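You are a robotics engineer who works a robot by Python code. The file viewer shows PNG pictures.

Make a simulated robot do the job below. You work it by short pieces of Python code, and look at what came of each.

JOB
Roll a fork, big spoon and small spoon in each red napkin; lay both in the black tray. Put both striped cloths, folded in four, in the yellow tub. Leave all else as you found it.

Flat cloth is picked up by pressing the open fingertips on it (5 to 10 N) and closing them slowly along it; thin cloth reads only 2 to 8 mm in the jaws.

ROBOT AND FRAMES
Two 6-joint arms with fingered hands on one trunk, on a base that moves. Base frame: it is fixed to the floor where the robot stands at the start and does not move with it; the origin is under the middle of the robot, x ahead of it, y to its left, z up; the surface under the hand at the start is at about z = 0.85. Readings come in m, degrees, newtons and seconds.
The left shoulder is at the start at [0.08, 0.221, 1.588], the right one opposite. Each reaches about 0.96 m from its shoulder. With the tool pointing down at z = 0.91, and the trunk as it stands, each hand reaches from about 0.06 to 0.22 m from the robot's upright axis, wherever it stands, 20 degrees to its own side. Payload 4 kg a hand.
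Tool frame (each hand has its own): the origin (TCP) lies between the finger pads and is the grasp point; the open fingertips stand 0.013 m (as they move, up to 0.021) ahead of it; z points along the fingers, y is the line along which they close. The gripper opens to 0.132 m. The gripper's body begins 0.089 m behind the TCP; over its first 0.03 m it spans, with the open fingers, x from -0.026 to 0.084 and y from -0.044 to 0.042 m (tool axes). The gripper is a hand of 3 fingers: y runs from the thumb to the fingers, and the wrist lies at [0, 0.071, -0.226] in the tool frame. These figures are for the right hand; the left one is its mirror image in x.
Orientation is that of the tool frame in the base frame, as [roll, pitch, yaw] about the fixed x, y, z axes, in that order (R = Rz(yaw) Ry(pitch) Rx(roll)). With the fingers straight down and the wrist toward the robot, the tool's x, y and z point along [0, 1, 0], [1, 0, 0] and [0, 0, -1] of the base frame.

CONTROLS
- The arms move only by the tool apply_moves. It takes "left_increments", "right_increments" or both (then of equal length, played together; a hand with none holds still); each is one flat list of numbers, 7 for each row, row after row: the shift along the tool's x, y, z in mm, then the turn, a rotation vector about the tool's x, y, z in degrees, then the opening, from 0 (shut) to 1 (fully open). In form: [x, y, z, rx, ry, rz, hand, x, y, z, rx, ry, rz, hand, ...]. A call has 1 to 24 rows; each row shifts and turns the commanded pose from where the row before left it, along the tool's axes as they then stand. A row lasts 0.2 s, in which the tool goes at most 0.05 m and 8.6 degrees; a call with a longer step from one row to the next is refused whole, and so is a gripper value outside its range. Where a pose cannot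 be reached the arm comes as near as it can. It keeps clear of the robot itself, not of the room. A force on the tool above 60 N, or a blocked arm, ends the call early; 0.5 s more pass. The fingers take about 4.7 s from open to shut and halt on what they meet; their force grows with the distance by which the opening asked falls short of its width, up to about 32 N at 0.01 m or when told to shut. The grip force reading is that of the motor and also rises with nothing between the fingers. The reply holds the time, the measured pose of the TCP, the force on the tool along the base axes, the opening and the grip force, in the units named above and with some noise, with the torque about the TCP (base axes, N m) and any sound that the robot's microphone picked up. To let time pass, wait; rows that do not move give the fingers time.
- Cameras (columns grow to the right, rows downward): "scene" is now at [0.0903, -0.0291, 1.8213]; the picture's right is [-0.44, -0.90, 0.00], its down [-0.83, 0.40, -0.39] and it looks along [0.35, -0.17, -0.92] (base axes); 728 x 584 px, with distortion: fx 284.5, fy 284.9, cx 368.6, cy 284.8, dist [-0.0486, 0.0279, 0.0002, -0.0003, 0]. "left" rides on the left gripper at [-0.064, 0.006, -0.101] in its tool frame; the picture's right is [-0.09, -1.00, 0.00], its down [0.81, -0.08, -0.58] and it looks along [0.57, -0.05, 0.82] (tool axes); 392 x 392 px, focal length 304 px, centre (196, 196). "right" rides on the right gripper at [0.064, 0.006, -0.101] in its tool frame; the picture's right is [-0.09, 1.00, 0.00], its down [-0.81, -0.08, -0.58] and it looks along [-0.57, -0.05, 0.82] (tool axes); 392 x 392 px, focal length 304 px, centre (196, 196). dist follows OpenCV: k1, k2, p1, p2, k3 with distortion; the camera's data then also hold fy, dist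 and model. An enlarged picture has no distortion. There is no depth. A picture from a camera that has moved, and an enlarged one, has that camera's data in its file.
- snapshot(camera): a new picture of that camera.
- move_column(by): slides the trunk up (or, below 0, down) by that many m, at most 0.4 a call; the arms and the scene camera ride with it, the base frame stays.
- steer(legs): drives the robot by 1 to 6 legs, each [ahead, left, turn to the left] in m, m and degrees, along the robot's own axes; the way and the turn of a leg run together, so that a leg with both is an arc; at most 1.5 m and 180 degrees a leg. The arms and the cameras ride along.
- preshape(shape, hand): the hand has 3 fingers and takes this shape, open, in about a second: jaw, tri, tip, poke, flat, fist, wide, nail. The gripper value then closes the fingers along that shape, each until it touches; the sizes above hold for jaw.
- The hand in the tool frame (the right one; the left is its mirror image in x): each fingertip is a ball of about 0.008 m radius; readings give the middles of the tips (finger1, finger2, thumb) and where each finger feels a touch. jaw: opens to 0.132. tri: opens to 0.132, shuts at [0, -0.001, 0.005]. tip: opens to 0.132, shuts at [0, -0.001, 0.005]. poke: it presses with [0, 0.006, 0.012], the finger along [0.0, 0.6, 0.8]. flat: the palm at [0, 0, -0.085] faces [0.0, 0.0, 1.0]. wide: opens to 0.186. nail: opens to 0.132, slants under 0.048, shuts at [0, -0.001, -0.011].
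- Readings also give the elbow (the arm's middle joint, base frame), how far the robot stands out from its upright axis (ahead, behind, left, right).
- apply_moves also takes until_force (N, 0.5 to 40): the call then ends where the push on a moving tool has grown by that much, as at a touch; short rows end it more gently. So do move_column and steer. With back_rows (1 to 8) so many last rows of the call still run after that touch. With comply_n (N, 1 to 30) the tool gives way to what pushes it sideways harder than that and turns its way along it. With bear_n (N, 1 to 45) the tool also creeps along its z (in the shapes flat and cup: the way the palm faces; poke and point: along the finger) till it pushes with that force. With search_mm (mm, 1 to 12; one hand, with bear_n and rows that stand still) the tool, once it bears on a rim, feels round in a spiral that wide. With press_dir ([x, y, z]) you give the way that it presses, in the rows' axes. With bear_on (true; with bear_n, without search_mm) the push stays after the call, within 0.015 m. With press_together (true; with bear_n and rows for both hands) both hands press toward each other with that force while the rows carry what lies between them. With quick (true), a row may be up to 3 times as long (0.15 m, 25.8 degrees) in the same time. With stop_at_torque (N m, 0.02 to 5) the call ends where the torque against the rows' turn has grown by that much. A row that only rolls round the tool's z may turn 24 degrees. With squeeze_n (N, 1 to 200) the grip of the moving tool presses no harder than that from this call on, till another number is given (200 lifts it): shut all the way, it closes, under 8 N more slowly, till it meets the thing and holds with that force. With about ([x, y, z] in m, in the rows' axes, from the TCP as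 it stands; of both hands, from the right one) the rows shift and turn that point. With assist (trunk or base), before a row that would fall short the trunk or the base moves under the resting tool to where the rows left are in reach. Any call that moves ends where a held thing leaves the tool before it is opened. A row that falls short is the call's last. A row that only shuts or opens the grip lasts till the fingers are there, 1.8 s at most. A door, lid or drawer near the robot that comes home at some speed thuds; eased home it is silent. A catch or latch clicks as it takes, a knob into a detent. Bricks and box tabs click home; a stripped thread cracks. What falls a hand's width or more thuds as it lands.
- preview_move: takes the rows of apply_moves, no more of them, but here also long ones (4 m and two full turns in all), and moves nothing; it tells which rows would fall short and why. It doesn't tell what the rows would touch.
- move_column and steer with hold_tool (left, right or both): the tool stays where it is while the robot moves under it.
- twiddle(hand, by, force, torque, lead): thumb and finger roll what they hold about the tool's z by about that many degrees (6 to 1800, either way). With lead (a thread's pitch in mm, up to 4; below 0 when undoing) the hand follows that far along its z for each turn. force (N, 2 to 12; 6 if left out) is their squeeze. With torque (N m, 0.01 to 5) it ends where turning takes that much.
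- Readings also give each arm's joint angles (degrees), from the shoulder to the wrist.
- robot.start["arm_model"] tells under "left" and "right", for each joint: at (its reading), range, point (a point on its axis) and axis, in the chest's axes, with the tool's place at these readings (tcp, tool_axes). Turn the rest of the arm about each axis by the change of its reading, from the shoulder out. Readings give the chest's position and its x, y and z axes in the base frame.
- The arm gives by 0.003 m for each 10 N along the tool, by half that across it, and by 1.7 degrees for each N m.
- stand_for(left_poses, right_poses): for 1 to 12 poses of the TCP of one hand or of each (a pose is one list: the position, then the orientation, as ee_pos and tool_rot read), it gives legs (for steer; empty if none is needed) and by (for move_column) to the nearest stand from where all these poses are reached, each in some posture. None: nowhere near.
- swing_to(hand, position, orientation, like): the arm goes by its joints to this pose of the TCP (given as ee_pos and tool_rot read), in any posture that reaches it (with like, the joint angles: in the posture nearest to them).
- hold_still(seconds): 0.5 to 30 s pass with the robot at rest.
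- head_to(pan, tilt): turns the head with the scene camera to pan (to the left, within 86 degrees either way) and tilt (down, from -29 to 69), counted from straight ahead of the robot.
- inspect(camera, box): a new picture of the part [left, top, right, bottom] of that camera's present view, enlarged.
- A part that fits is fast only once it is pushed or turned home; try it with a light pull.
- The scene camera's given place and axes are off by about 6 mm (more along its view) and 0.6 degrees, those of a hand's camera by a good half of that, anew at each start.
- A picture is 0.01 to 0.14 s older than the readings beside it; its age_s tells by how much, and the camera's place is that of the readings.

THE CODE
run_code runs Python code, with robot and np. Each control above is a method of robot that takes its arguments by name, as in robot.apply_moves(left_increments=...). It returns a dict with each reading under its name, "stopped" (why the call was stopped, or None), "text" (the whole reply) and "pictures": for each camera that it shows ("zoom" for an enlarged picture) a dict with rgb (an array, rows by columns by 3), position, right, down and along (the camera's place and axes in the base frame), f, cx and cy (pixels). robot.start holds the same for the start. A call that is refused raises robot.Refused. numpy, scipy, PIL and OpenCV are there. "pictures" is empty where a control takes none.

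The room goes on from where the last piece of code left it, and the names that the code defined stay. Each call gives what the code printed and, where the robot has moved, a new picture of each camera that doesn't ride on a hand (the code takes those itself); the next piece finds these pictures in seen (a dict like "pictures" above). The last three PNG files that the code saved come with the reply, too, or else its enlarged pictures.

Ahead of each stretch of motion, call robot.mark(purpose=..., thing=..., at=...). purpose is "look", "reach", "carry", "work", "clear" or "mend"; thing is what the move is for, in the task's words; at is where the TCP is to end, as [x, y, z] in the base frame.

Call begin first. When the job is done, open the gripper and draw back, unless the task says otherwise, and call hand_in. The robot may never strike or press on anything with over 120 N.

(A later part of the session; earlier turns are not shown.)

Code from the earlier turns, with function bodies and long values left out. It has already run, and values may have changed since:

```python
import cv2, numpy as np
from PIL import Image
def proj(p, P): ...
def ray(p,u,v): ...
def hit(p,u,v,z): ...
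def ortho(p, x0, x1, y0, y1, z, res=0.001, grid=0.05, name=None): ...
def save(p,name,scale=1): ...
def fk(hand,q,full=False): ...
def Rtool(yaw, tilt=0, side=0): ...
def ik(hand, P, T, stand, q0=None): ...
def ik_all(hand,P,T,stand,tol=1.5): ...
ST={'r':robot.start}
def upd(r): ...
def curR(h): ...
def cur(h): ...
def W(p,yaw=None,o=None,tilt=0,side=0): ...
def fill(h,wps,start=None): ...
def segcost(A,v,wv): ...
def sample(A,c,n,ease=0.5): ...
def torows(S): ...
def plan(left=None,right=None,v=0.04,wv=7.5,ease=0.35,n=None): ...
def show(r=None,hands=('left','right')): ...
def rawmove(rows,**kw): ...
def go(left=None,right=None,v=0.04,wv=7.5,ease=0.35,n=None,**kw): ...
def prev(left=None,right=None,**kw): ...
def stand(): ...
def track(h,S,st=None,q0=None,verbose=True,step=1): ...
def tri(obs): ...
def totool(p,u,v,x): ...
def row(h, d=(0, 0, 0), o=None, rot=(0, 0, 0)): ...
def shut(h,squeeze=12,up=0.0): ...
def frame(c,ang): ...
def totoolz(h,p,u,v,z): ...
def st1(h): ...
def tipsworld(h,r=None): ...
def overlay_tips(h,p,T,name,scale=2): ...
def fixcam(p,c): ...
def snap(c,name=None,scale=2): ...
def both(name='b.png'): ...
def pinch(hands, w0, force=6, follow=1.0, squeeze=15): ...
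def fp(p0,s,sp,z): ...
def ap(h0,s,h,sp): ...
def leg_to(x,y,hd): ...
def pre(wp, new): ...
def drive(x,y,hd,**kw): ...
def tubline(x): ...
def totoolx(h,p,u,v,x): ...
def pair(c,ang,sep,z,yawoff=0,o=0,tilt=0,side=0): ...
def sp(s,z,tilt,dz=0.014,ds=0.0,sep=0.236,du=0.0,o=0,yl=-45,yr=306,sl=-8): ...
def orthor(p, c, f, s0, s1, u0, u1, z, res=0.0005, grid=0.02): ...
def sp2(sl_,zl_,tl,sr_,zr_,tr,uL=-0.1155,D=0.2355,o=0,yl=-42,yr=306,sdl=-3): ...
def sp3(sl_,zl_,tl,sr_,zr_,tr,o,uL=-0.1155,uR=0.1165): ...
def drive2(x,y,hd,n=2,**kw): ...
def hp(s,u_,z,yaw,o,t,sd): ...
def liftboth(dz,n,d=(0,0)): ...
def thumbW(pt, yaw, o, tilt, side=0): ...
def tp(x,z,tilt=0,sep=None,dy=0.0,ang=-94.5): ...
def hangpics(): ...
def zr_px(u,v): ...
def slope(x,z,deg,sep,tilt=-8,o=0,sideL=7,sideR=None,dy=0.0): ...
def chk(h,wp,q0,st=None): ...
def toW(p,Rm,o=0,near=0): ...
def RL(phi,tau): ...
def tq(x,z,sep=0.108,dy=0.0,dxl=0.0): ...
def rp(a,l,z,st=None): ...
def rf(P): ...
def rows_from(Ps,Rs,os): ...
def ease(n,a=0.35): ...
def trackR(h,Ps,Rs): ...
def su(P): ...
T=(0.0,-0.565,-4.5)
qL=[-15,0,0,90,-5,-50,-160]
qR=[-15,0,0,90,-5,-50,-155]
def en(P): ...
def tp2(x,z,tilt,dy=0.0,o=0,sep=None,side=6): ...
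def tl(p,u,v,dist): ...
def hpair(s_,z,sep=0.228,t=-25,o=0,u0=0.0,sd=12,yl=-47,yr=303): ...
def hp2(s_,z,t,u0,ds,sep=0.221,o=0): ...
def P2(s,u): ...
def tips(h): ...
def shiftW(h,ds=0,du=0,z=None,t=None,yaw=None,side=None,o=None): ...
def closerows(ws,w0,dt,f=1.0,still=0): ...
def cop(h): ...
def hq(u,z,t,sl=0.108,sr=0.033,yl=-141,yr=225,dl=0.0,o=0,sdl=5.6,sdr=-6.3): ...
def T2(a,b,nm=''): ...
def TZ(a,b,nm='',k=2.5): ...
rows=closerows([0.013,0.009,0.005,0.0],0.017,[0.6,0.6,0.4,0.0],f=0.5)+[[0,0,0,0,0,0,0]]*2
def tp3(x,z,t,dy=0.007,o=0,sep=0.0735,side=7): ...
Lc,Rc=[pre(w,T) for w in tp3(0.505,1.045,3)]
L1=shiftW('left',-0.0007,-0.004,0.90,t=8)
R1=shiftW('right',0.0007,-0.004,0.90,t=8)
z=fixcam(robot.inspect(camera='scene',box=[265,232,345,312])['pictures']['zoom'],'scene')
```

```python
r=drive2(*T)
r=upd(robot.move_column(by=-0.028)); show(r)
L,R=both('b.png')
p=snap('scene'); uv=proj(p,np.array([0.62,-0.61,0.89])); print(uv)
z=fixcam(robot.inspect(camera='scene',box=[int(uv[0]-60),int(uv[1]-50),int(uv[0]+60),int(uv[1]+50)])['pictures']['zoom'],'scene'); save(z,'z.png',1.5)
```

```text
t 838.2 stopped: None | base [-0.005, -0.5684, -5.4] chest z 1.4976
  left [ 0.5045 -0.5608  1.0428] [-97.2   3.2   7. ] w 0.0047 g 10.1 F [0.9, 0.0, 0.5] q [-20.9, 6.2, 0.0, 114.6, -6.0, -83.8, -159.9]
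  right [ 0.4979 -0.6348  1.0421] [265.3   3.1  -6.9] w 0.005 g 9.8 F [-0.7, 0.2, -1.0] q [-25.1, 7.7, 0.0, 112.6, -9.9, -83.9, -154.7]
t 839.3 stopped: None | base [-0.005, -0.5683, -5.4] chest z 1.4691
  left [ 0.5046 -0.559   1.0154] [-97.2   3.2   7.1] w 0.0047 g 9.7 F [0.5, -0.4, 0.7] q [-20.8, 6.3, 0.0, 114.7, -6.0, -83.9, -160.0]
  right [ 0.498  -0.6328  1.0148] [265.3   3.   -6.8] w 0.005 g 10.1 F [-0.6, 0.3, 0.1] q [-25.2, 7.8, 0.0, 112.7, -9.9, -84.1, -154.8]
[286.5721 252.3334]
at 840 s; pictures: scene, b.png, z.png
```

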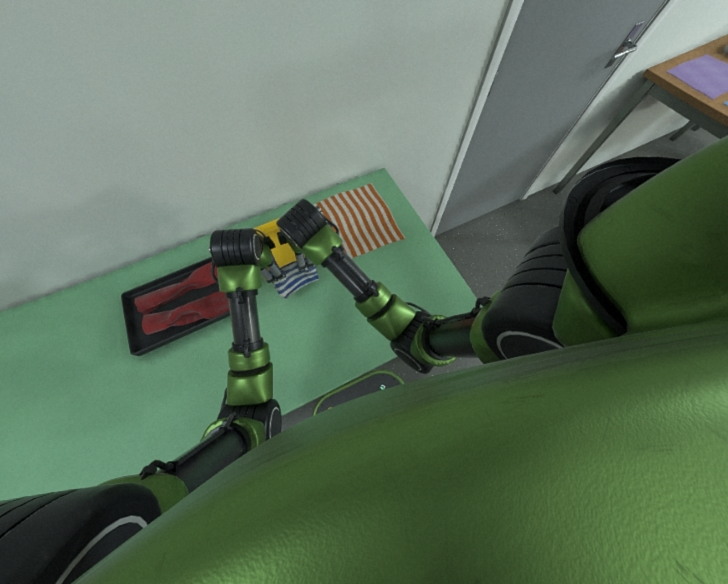

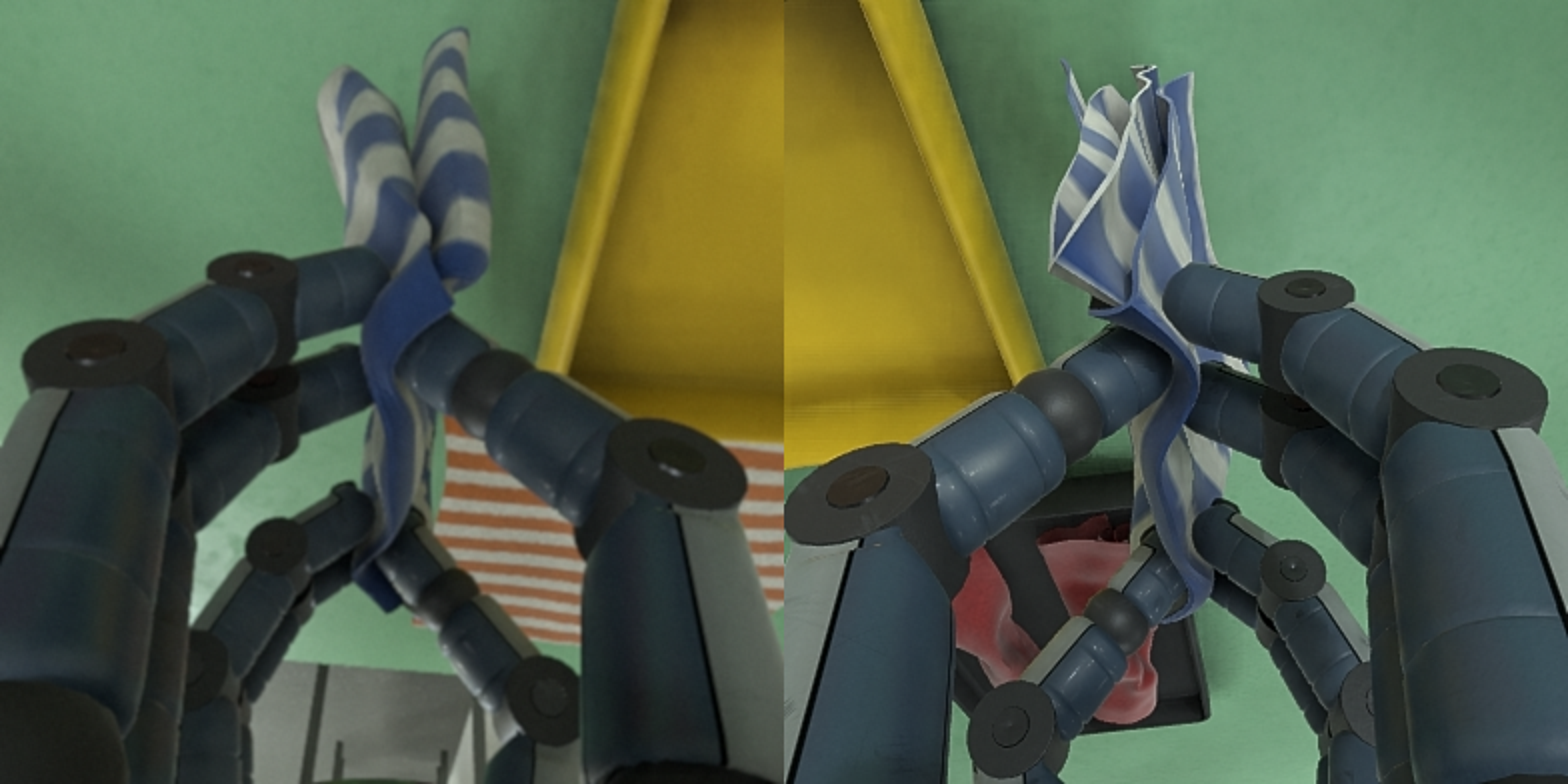

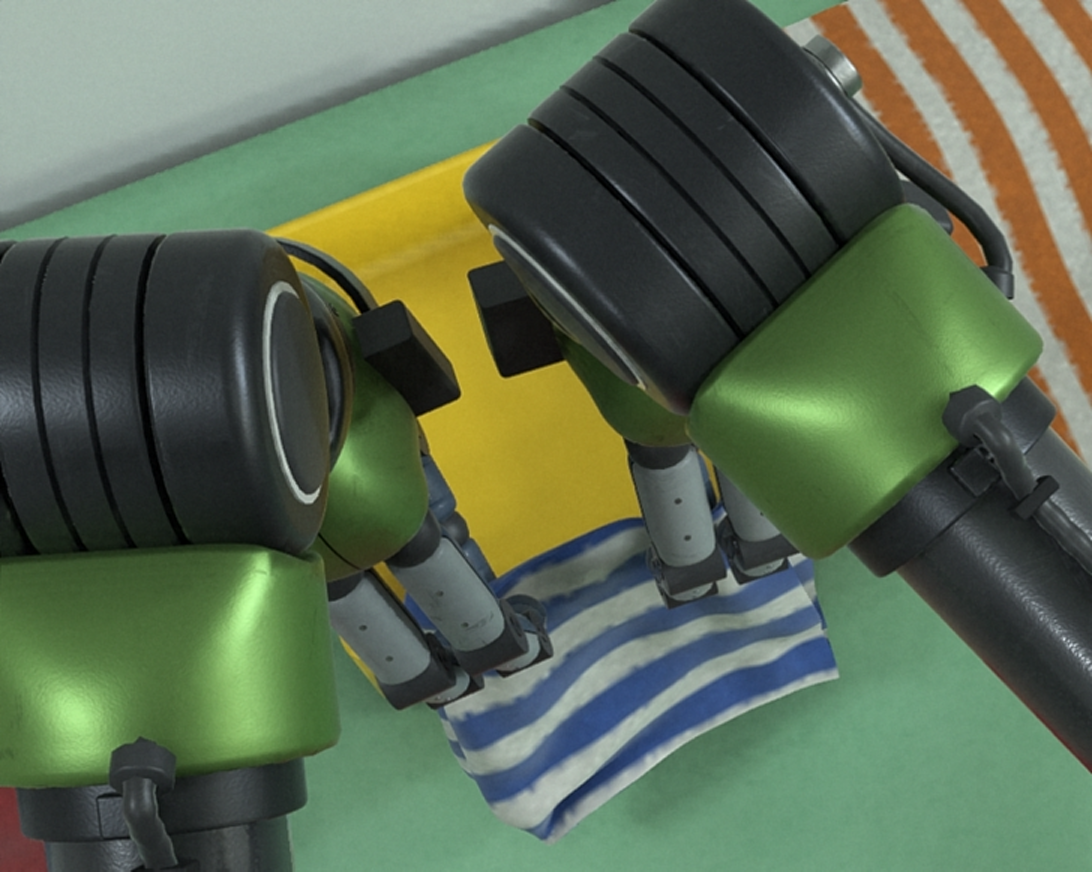

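```python
path=[(0.548,0.986,3),(0.60,0.960,4),(0.652,0.928,5),(0.688,0.899,6),(0.703,0.884,6),(0.708,0.877,6)]
wp=[tp3(x,zz,t) for x,zz,t in path]
Ss,rows=plan([w[0] for w in wp],[w[1] for w in wp],v=0.02)
print(len(rows['left']),[(round(e,2),np.round(Q[-1])) for e,Q in [track(h,Ss[h],verbose=False) for h in Ss]])
r=rawmove(rows); show()
L,R=both('b.png')
z=fixcam(robot.inspect(camera='scene',box=[235,195,335,285])['pictures']['zoom'],'scene'); save(z,'z.png',1.5)
```

```text
13 [(np.float64(0.0), array([ -12.,   40.,    0.,   40.,   -1.,  -45., -165.])), (np.float64(0.0), array([ -18.,   46.,    0.,   28.,   -6.,  -40., -157.]))]
t 843.1 stopped: None | base [-0.005, -0.5683, -5.4] chest z 1.4692
  left [ 0.7107 -0.5711  0.8769] [-96.6   6.1   7. ] w 0.0028 g 10.1 F [0.8, 0.3, 1.1] q [-13.0, 39.2, 0.0, 41.5, -1.5, -46.0, -165.1]
  right [ 0.7054 -0.6444  0.8759] [265.5   5.9  -6.9] w 0.0047 g 10.2 F [-1.0, 0.6, 0.6] q [-17.0, 43.0, 0.0, 34.3, -5.9, -42.8, -157.7]
at 843 s; pictures: scene, b.png, z.png
```

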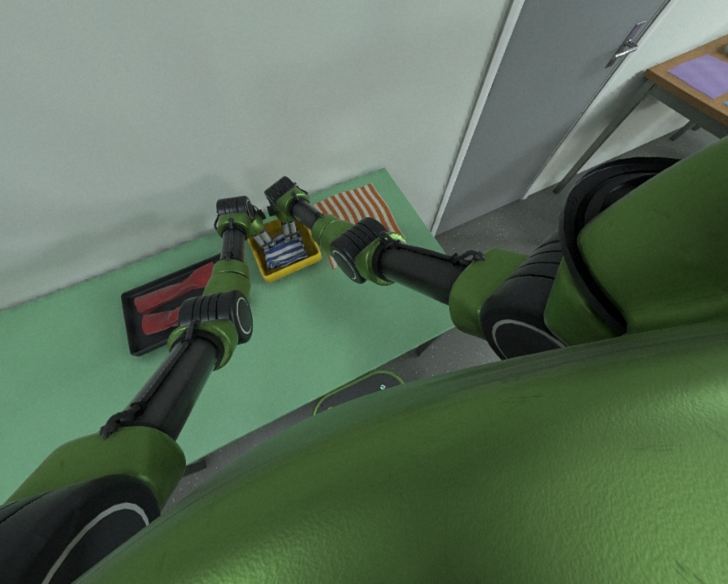

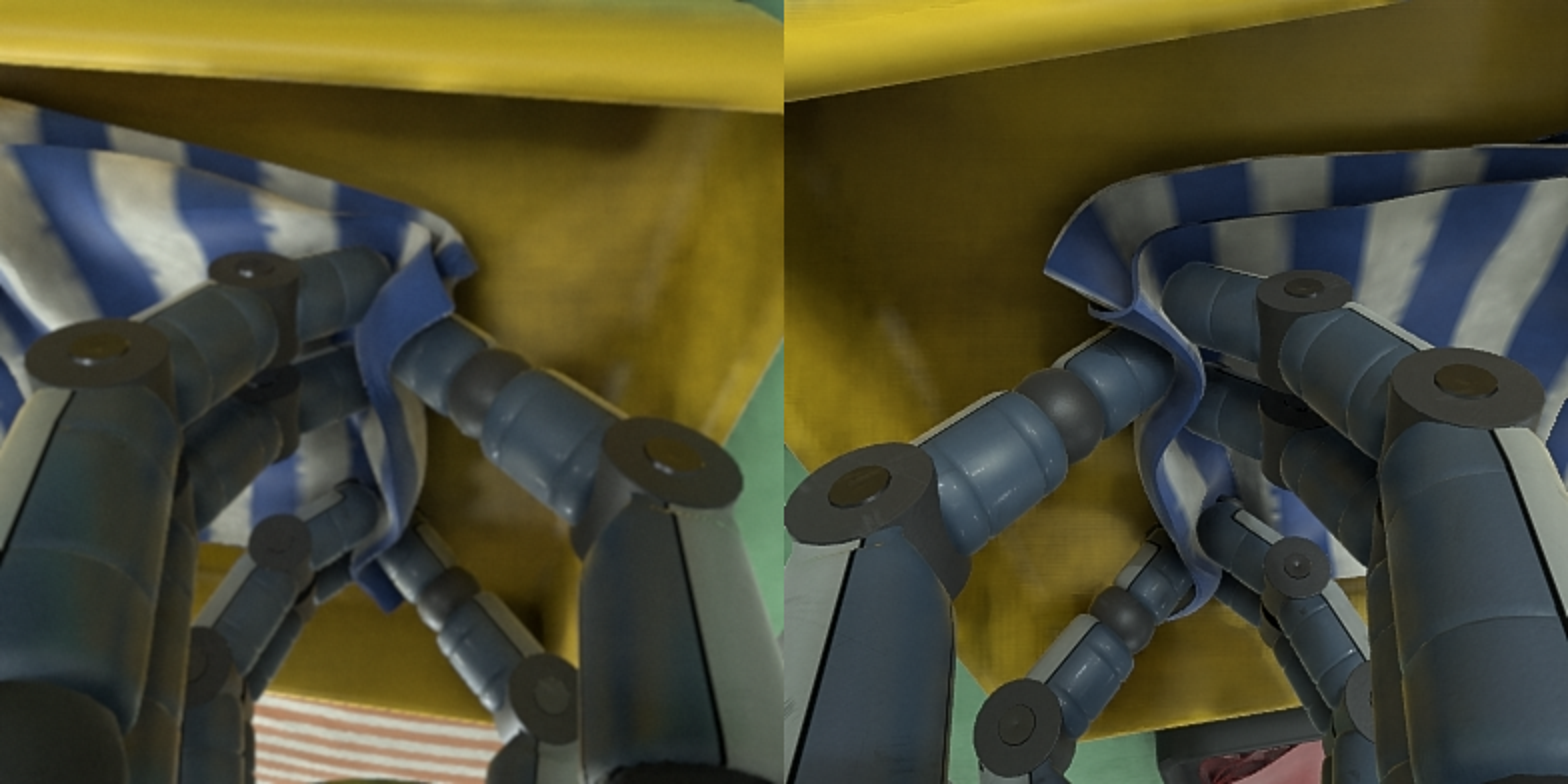

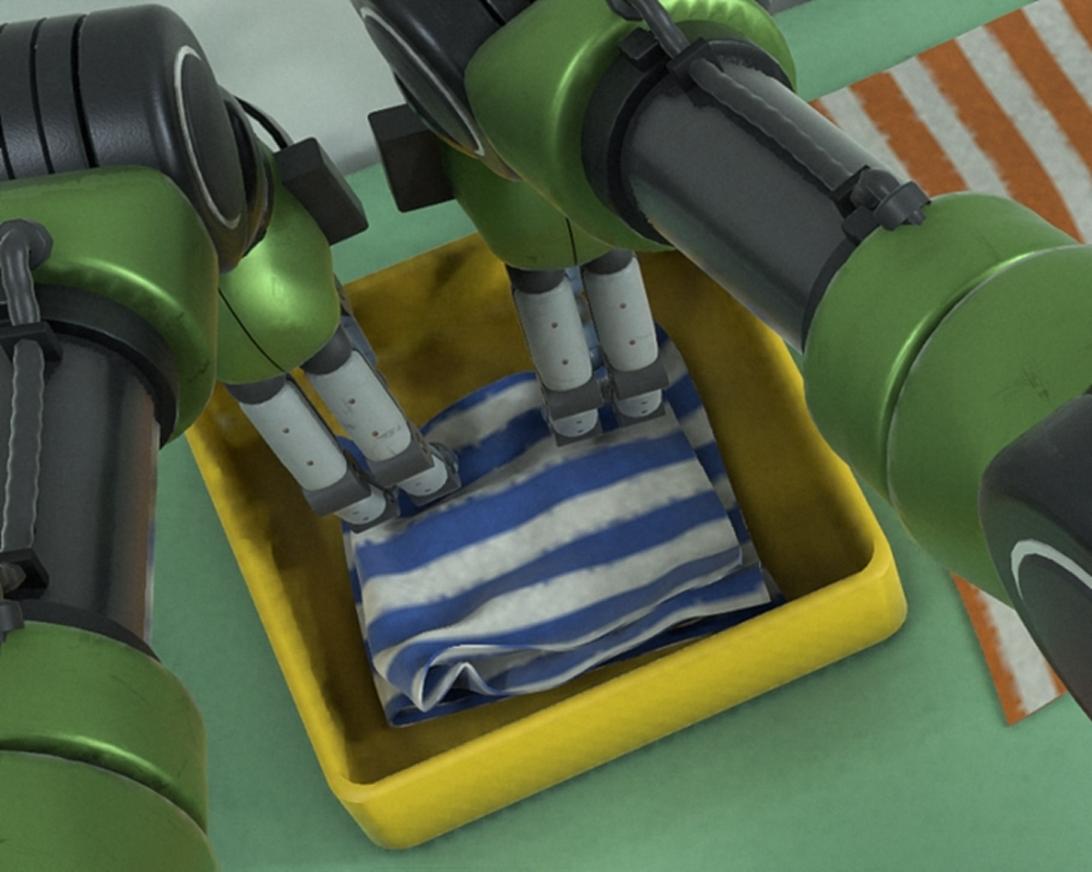

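```python
robot.mark(purpose='clear',thing='blue striped cloth',at=[0.70,float(tubline(0.70)),0.95])
rl=np.array([[0,-1.5,0,0,0,0,0.07],[0,-2,-1,0,0,0,0.14],[0,-2,-1.5,0,0,0,0.21],[0,0,-1.5,0,0,0,0.21]],float)
r=rawmove({'left':rl,'right':rl}); show()
L,R=both('b0.png')
def shiftB(h,dx=0,dy=0,z=None,t=None,yaw=None,side=None,o=None):
    w=cur(h).copy(); w[0]+=dx; w[1]+=dy
    for i,v in ((2,z),(4,t),(3,yaw),(5,side),(6,o)):
        if v is not None: w[i]=v
    return w
r=go([shiftB('left',0.004,0,0.897,t=2),shiftB('left',0.004,0,0.93,t=0)],[shiftB('right',0.004,0,0.897,t=2),shiftB('right',0.004,0,0.93,t=0)],v=0.015); show()
L,R=both('b.png')
z=fixcam(robot.inspect(camera='scene',box=[235,195,335,285])['pictures']['zoom'],'scene'); save(z,'z.png',1.5)
```

```text
t 845.2 stopped: None | base [-0.005, -0.5683, -5.4] chest z 1.4692
  left [ 0.7158 -0.5716  0.88  ] [-96.5   6.1   7. ] w 0.0264 g 0.1 F [0.9, 0.1, 0.7] q [-12.9, 40.4, 0.0, 39.8, -1.5, -45.5, -165.1]
  right [ 0.7101 -0.6452  0.8797] [265.5   5.9  -6.9] w 0.0279 g 0.0 F [-1.1, 0.0, -1.0] q [-16.8, 44.1, 0.0, 32.8, -5.9, -42.4, -157.8]
t 847.3 stopped: None | base [-0.005, -0.5683, -5.4] chest z 1.4692
  left [ 0.7202 -0.5712  0.9298] [-96.6   0.2   6.7] w 0.0264 g 0.1 F [0.4, -0.2, 0.3] q [-13.3, 33.9, 0.0, 58.7, -3.1, -52.2, -164.9]
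  right [ 0.7142 -0.6456  0.93  ] [265.5   0.6  -6.9] w 0.0279 g 0.1 F [-1.0, 0.3, -1.0] q [-17.3, 36.7, 0.0, 54.0, -7.0, -51.1, -158.3]
at 847 s; pictures: scene, b0.png, b.png, z.png
```

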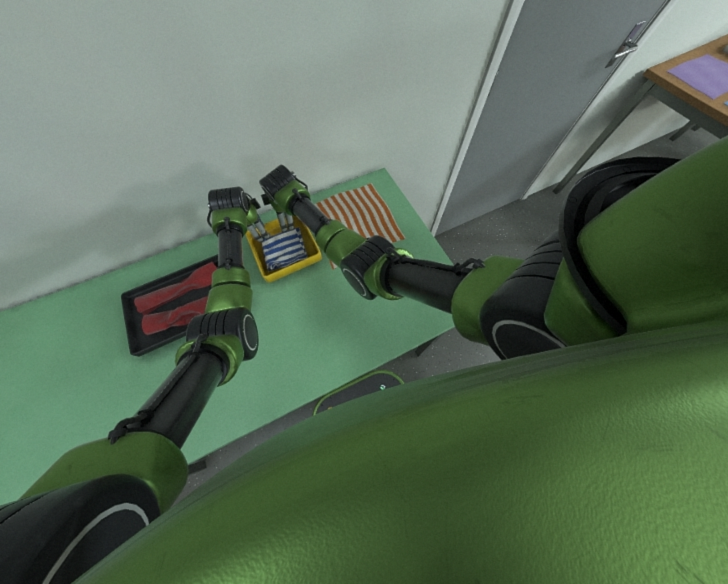

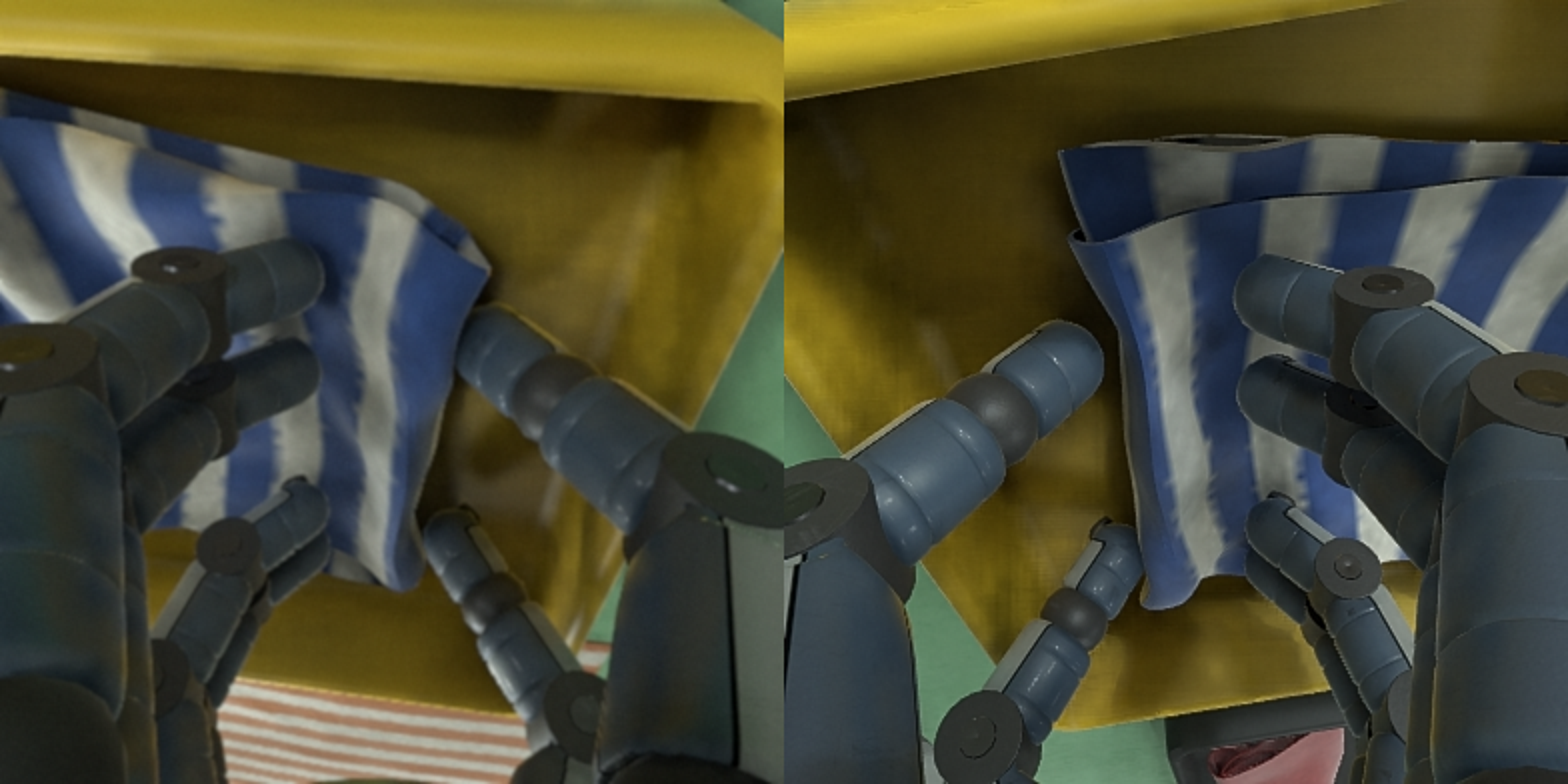

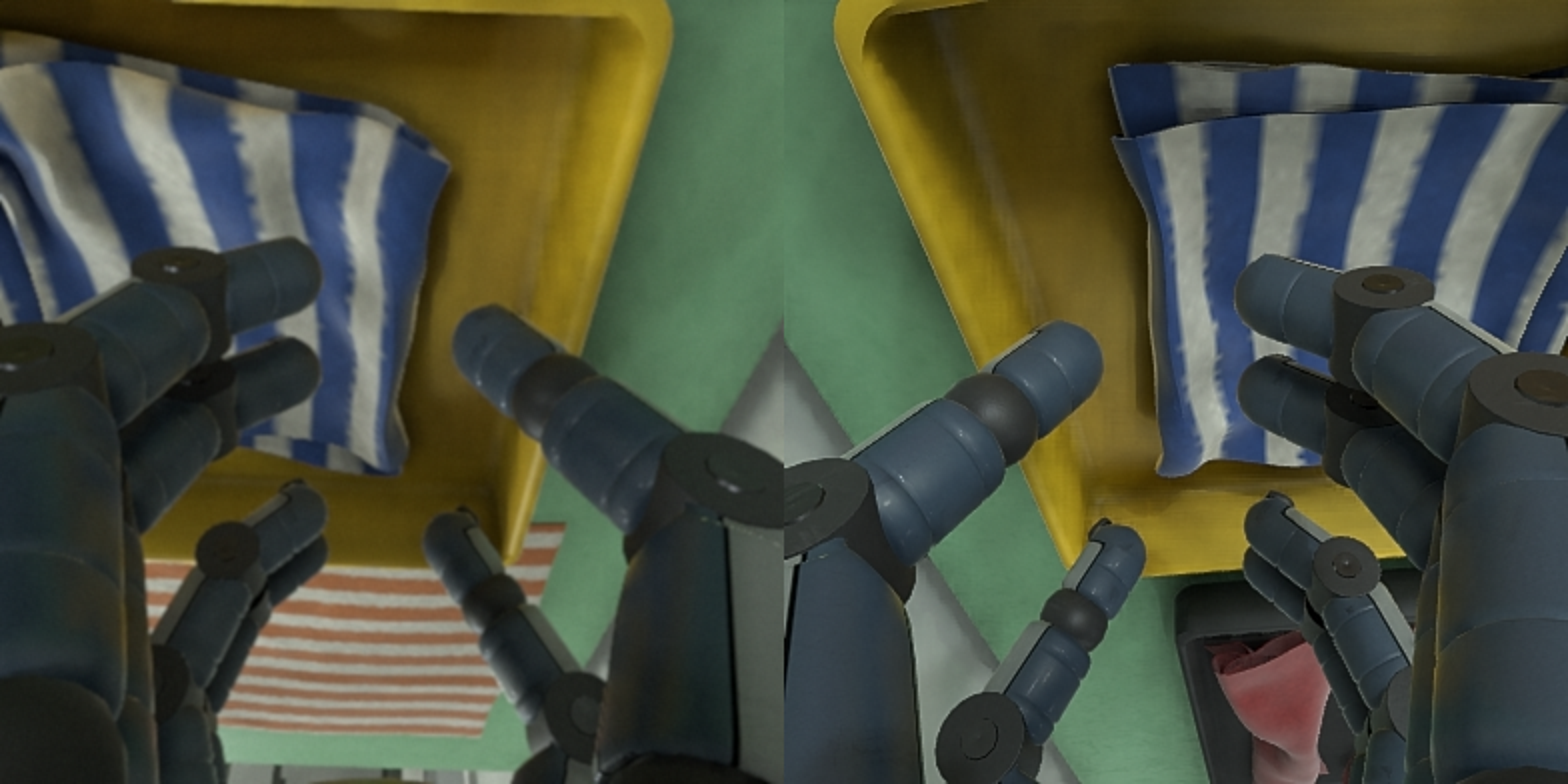

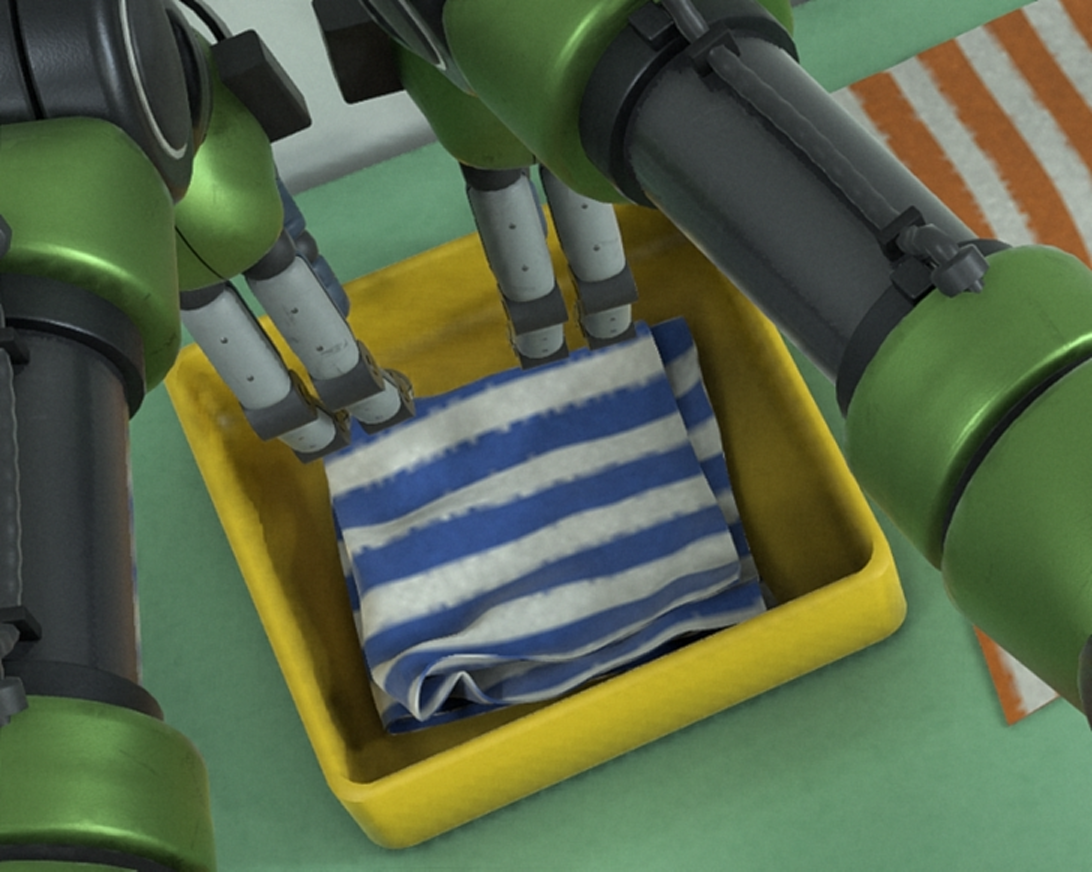

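```python
z=fixcam(robot.inspect(camera='scene',box=[305,170,415,280])['pictures']['zoom'],'scene')
ortho(z,0.44,0.82,-1.06,-0.68,0.852,res=0.0005,grid=0.02,name='o.png')
for P in [(-0.06,-0.75,-8),(-0.05,-0.76,-6),(-0.06,-0.77,-5),(-0.045,-0.75,-5)]:
    st=(*P,stand()[3])
    Lp,Rp=pair((0.64,-0.863),-94.5,0.2,0.866,0,0.3,1.5,0)
    print(P,chk('left',Lp,qL,st),chk('right',Rp,qR,st))
print(ST['r']['stands out'])
```

```text
(-0.06, -0.75, -8) (array([ -14.,   34.,   48.,  -15.,  -46., -155.]), np.float64(0.0)) (array([ -10.,   35.,   46.,   -6.,  -43., -170.]), np.float64(0.0))
(-0.05, -0.76, -6) (array([ -15.,   33.,   50.,  -15.,  -46., -156.]), np.float64(0.0)) (array([  -9.,   31.,   53.,   -7.,  -46., -169.]), np.float64(0.0))
(-0.06, -0.77, -5) (array([ -15.,   35.,   46.,  -14.,  -44., -157.]), np.float64(0.0)) (array([  -9.,   32.,   51.,   -7.,  -45., -168.]), np.float64(0.0))
(-0.045, -0.75, -5) (array([ -18.,   33.,   49.,  -16.,  -46., -155.]), np.float64(0.0)) (array([  -7.,   29.,   57.,   -6.,  -47., -171.]), np.float64(0.0))
[0.79, 0.29, 0.31, 0.31]
at 847 s; pictures: o.png
```

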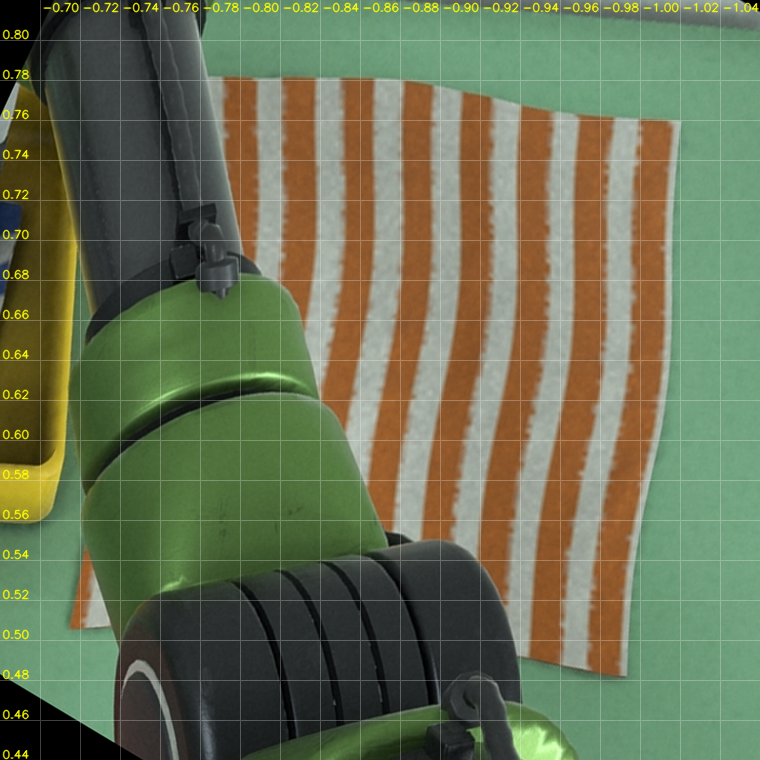

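```python
z=fixcam(robot.inspect(camera='scene',box=[300,300,480,440])['pictures']['zoom'],'scene'); save(z,'z.png',1.5)
print(z['rgb'].shape)
```

```text
(581, 728, 3)
at 847 s; pictures: z.png
```

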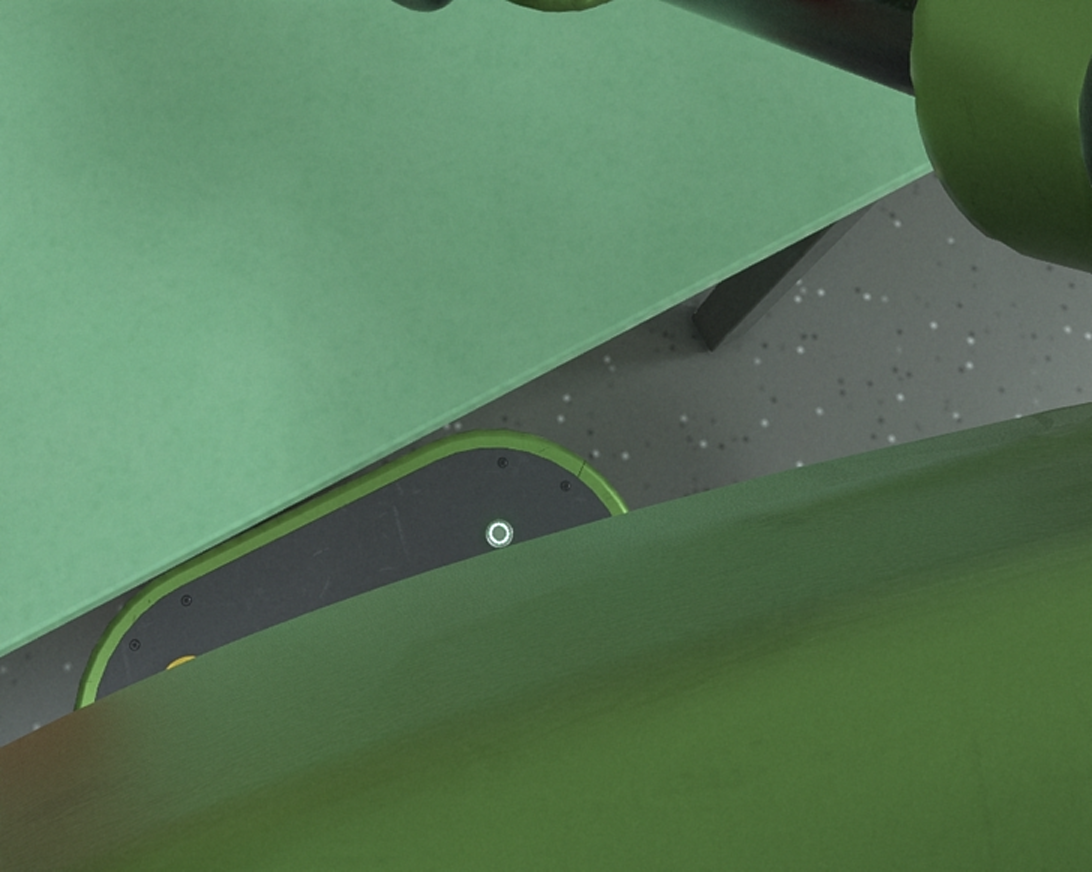

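```python
for uv in [(712,351),(693,318),(730,335)]: print('leg',np.round(hit(z,uv[0]/1.5,uv[1]/1.5,0.0),3))
for zb in (0.15,0.25):
    print(zb,[tuple(rf(hit(z,u/1.5,v/1.5,zb))[:2].round(3)) for u,v in [(75,710),(100,640),(145,585),(300,505),(450,437),(510,429),(570,450),(610,485),(628,512)]])
st=stand(); print(st, z['position'])
```

```text
leg [ 0.163 -0.992  0.   ]
leg [ 0.199 -0.995  0.   ]
leg [ 0.167 -1.016  0.   ]
0.15 [(np.float64(0.171), np.float64(0.248)), (np.float64(0.212), np.float64(0.21)), (np.float64(0.235), np.float64(0.16)), (np.float64(0.237), np.float64(0.014)), (np.float64(0.232), np.float64(-0.128)), (np.float64(0.215), np.float64(-0.179)), (np.float64(0.177), np.float64(-0.218)), (np.float64(0.136), np.float64(-0.236)), (np.float64(0.11), np.float64(-0.24))]
0.25 [(np.float64(0.166), np.float64(0.231)), (np.float64(0.204), np.float64(0.195)), (np.float64(0.226), np.float64(0.148)), (np.float64(0.228), np.float64(0.012)), (np.float64(0.223), np.float64(-0.121)), (np.float64(0.208), np.float64(-0.169)), (np.float64(0.171), np.float64(-0.206)), (np.float64(0.133), np.float64(-0.222)), (np.float64(0.108), np.float64(-0.226))]
(-0.005, -0.5683, -5.4, 1.4692) [ 0.0844 -0.6006  1.703 ]
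at 847 s; pictures: none, as the robot has not moved
```

```python
P1=(-0.08,-0.76,-6); st=(*P1,stand()[3])
Lp,Rp=pair((0.642,-0.874),-94.5,0.2,0.866,0,0.3,1.5,0); Rp[3]=264
print(chk('left',Lp,qL,st),chk('right',Rp,qR,st))
Lh,Rh=Lp.copy(),Rp.copy(); Lh[2]=Rh[2]=0.945
Lc,Rc=pre(Lh,P1),pre(Rh,P1); print(Lc,Rc)
Ss,rows=plan([Lc],[Rc],v=0.025); print(len(rows['left']),[track(h,Ss[h],verbose=False)[0] for h in Ss])
robot.mark(purpose='reach',thing='orange striped cloth',at=[0.642,-0.874,0.866])
r=rawmove(rows)
r=drive2(*P1,n=1)
L,R=both('b.png')
z=fixcam(robot.inspect(camera='scene',box=[235,180,365,290])['pictures']['zoom'],'scene')
ortho(z,0.44,0.82,-1.06,-0.68,0.852,res=0.0005,grid=0.02,name='o.png')
```

```text
(array([ -15.,   43.,   32.,  -17.,  -39., -153.]), np.float64(0.0)) (array([  -8.,   39.,   39.,   -8.,  -40., -167.]), np.float64(0.0))
[  0.725  -0.575   0.945 -93.9     1.5     0.      0.3  ] [  0.7114  -0.7745   0.945  264.6      1.5      0.       0.3   ]
6 [np.float64(1.874265349625245e-12), np.float64(4.961072796124512e-12)]
t 851.4 stopped: None | base [-0.075, -0.7608, -5.8] chest z 1.4692
  left [ 0.6509 -0.7767  0.9454] [-94.6   1.2   0.2] w 0.0375 g 0.1 F [0.8, 0.5, 0.4] q [-16.1, 37.2, 0.0, 56.0, -12.7, -56.1, -159.0]
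  right [ 0.6347 -0.9756  0.9446] [264.    1.2  -0.3] w 0.0394 g 0.1 F [-0.7, -0.5, -0.6] q [-7.4, 34.1, 0.0, 61.2, -5.5, -56.7, -170.9]
at 851 s; pictures: scene, b.png, o.png
```

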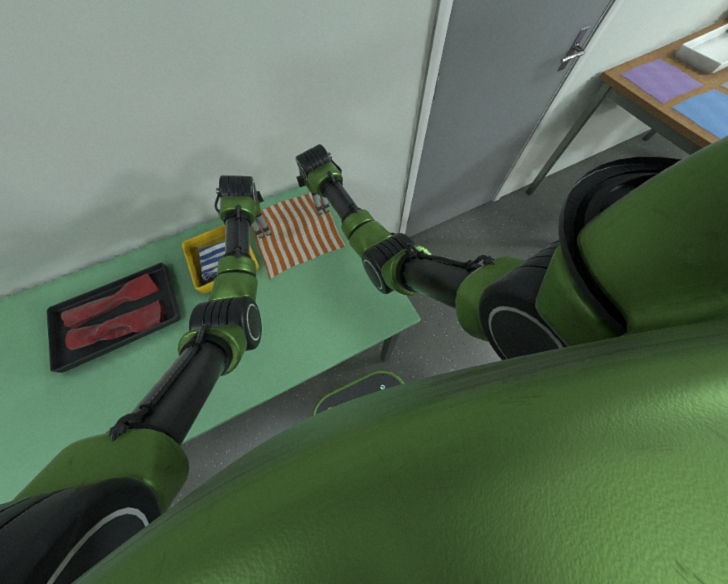

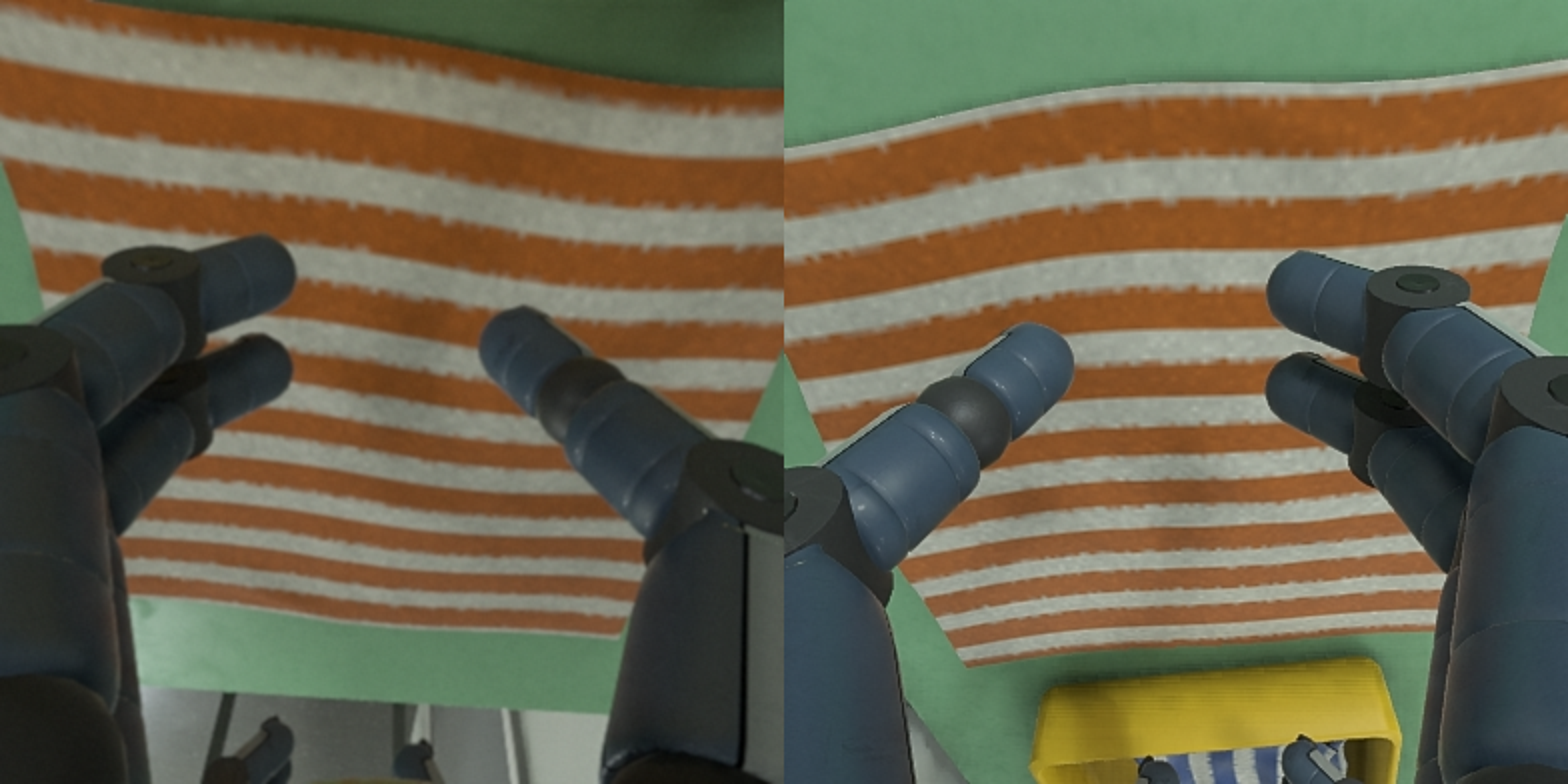

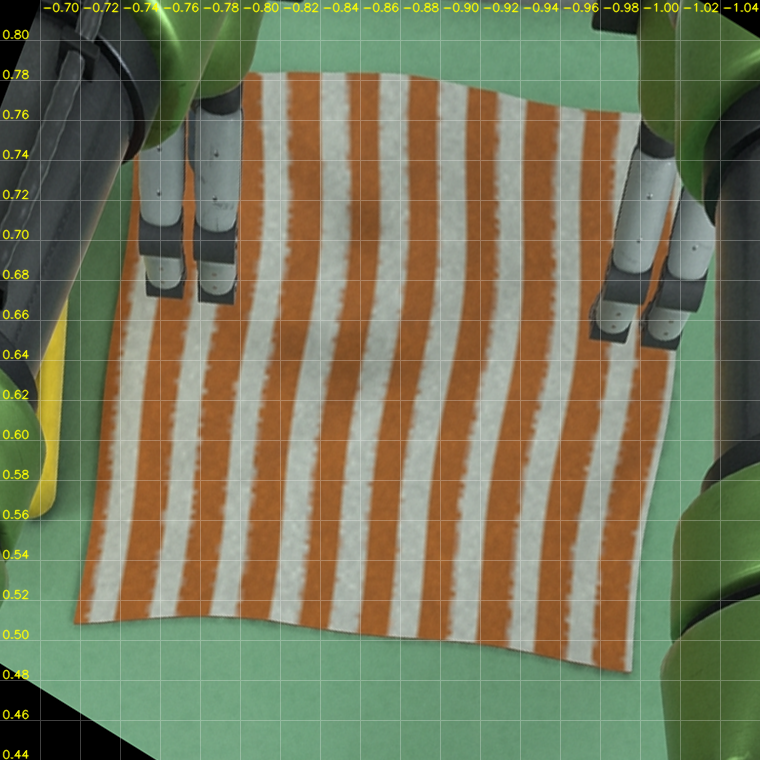

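```python
a=ortho(L,0.47,0.82,-1.05,-0.69,0.8515,res=0.0005,grid=0.02); b=ortho(R,0.47,0.82,-1.05,-0.69,0.8515,res=0.0005,grid=0.02)
Image.fromarray(np.hstack([a,b])).save('o.png')
```

```text
at 851 s; pictures: o.png
```

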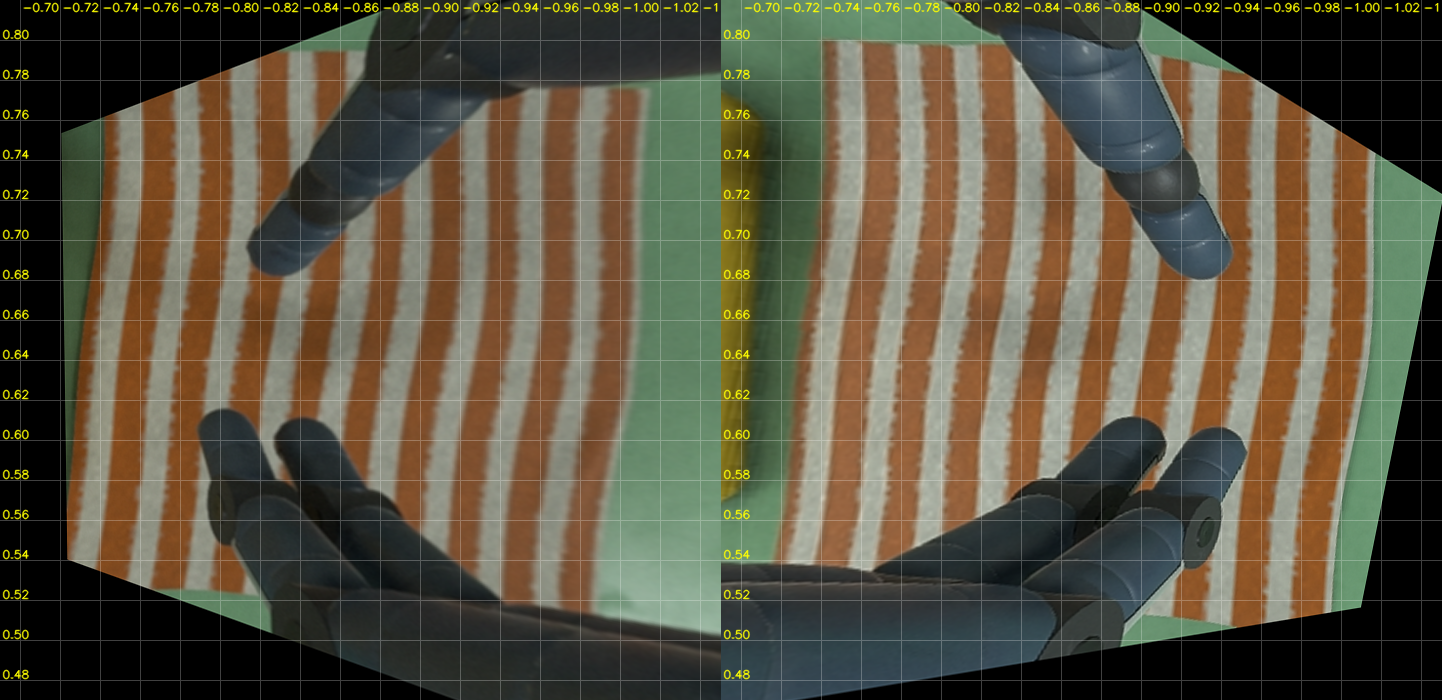

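```python
w0=0.040; o0=w0/0.132
Lp=W((0.661,-0.773,0.8705),-96.5,o0,0.5,0); Rp=W((0.6415,-0.974,0.8705),264,o0,0.5,0)
r=go([Lp],[Rp],v=0.025)
r=upd(robot.hold_still(seconds=0.5)); T0={h:(np.array(r[h+'_contact_force']),np.array(r[h+'_wrist_torque'])) for h in ('left','right')}
print(T0)
robot.mark(purpose='work',thing='orange striped cloth',at=[0.651,-0.874,0.865])
r=rawmove({h:np.array([row(h)]*6) for h in ('left','right')},bear_n=8)
for h in ('left','right'): cop(h); print([np.round(t,4) for t in tips(h)],cur(h))
L,R=both('b.png')
```

```text
{'left': (array([ 0.1, -0.3,  0.7]), array([0.06, 0.06, 0.03])), 'right': (array([-0.8,  0. , -0.4]), array([-0.01, -0.15,  0.01]))}
left dF [ 0.1  0.4 -6.2] dT [-0.217  0.125  0.001] cop y 0.0343 w 0.0412 None
[array([ 0.6348, -0.7564,  0.8602]), array([ 0.6323, -0.7803,  0.8606]), array([ 0.6911, -0.7741,  0.8605])] [  0.6615  -0.7711   0.865  -96.5021   0.6      0.2      0.303 ]
right dF [ 0.3  2.1 -9.6] dT [-0.167  0.038  0.01 ] cop y 0.0145 w 0.0397 [None, None, [-0.0016, -0.0304, 0.0135]]
[array([ 0.6138, -0.9812,  0.8598]), array([ 0.6159, -0.9583,  0.8595]), array([ 0.6705, -0.9752,  0.8607])] [  0.6424  -0.9725   0.8648 263.9993   0.4      0.1      0.303 ]
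at 856 s; pictures: scene, b.png
```

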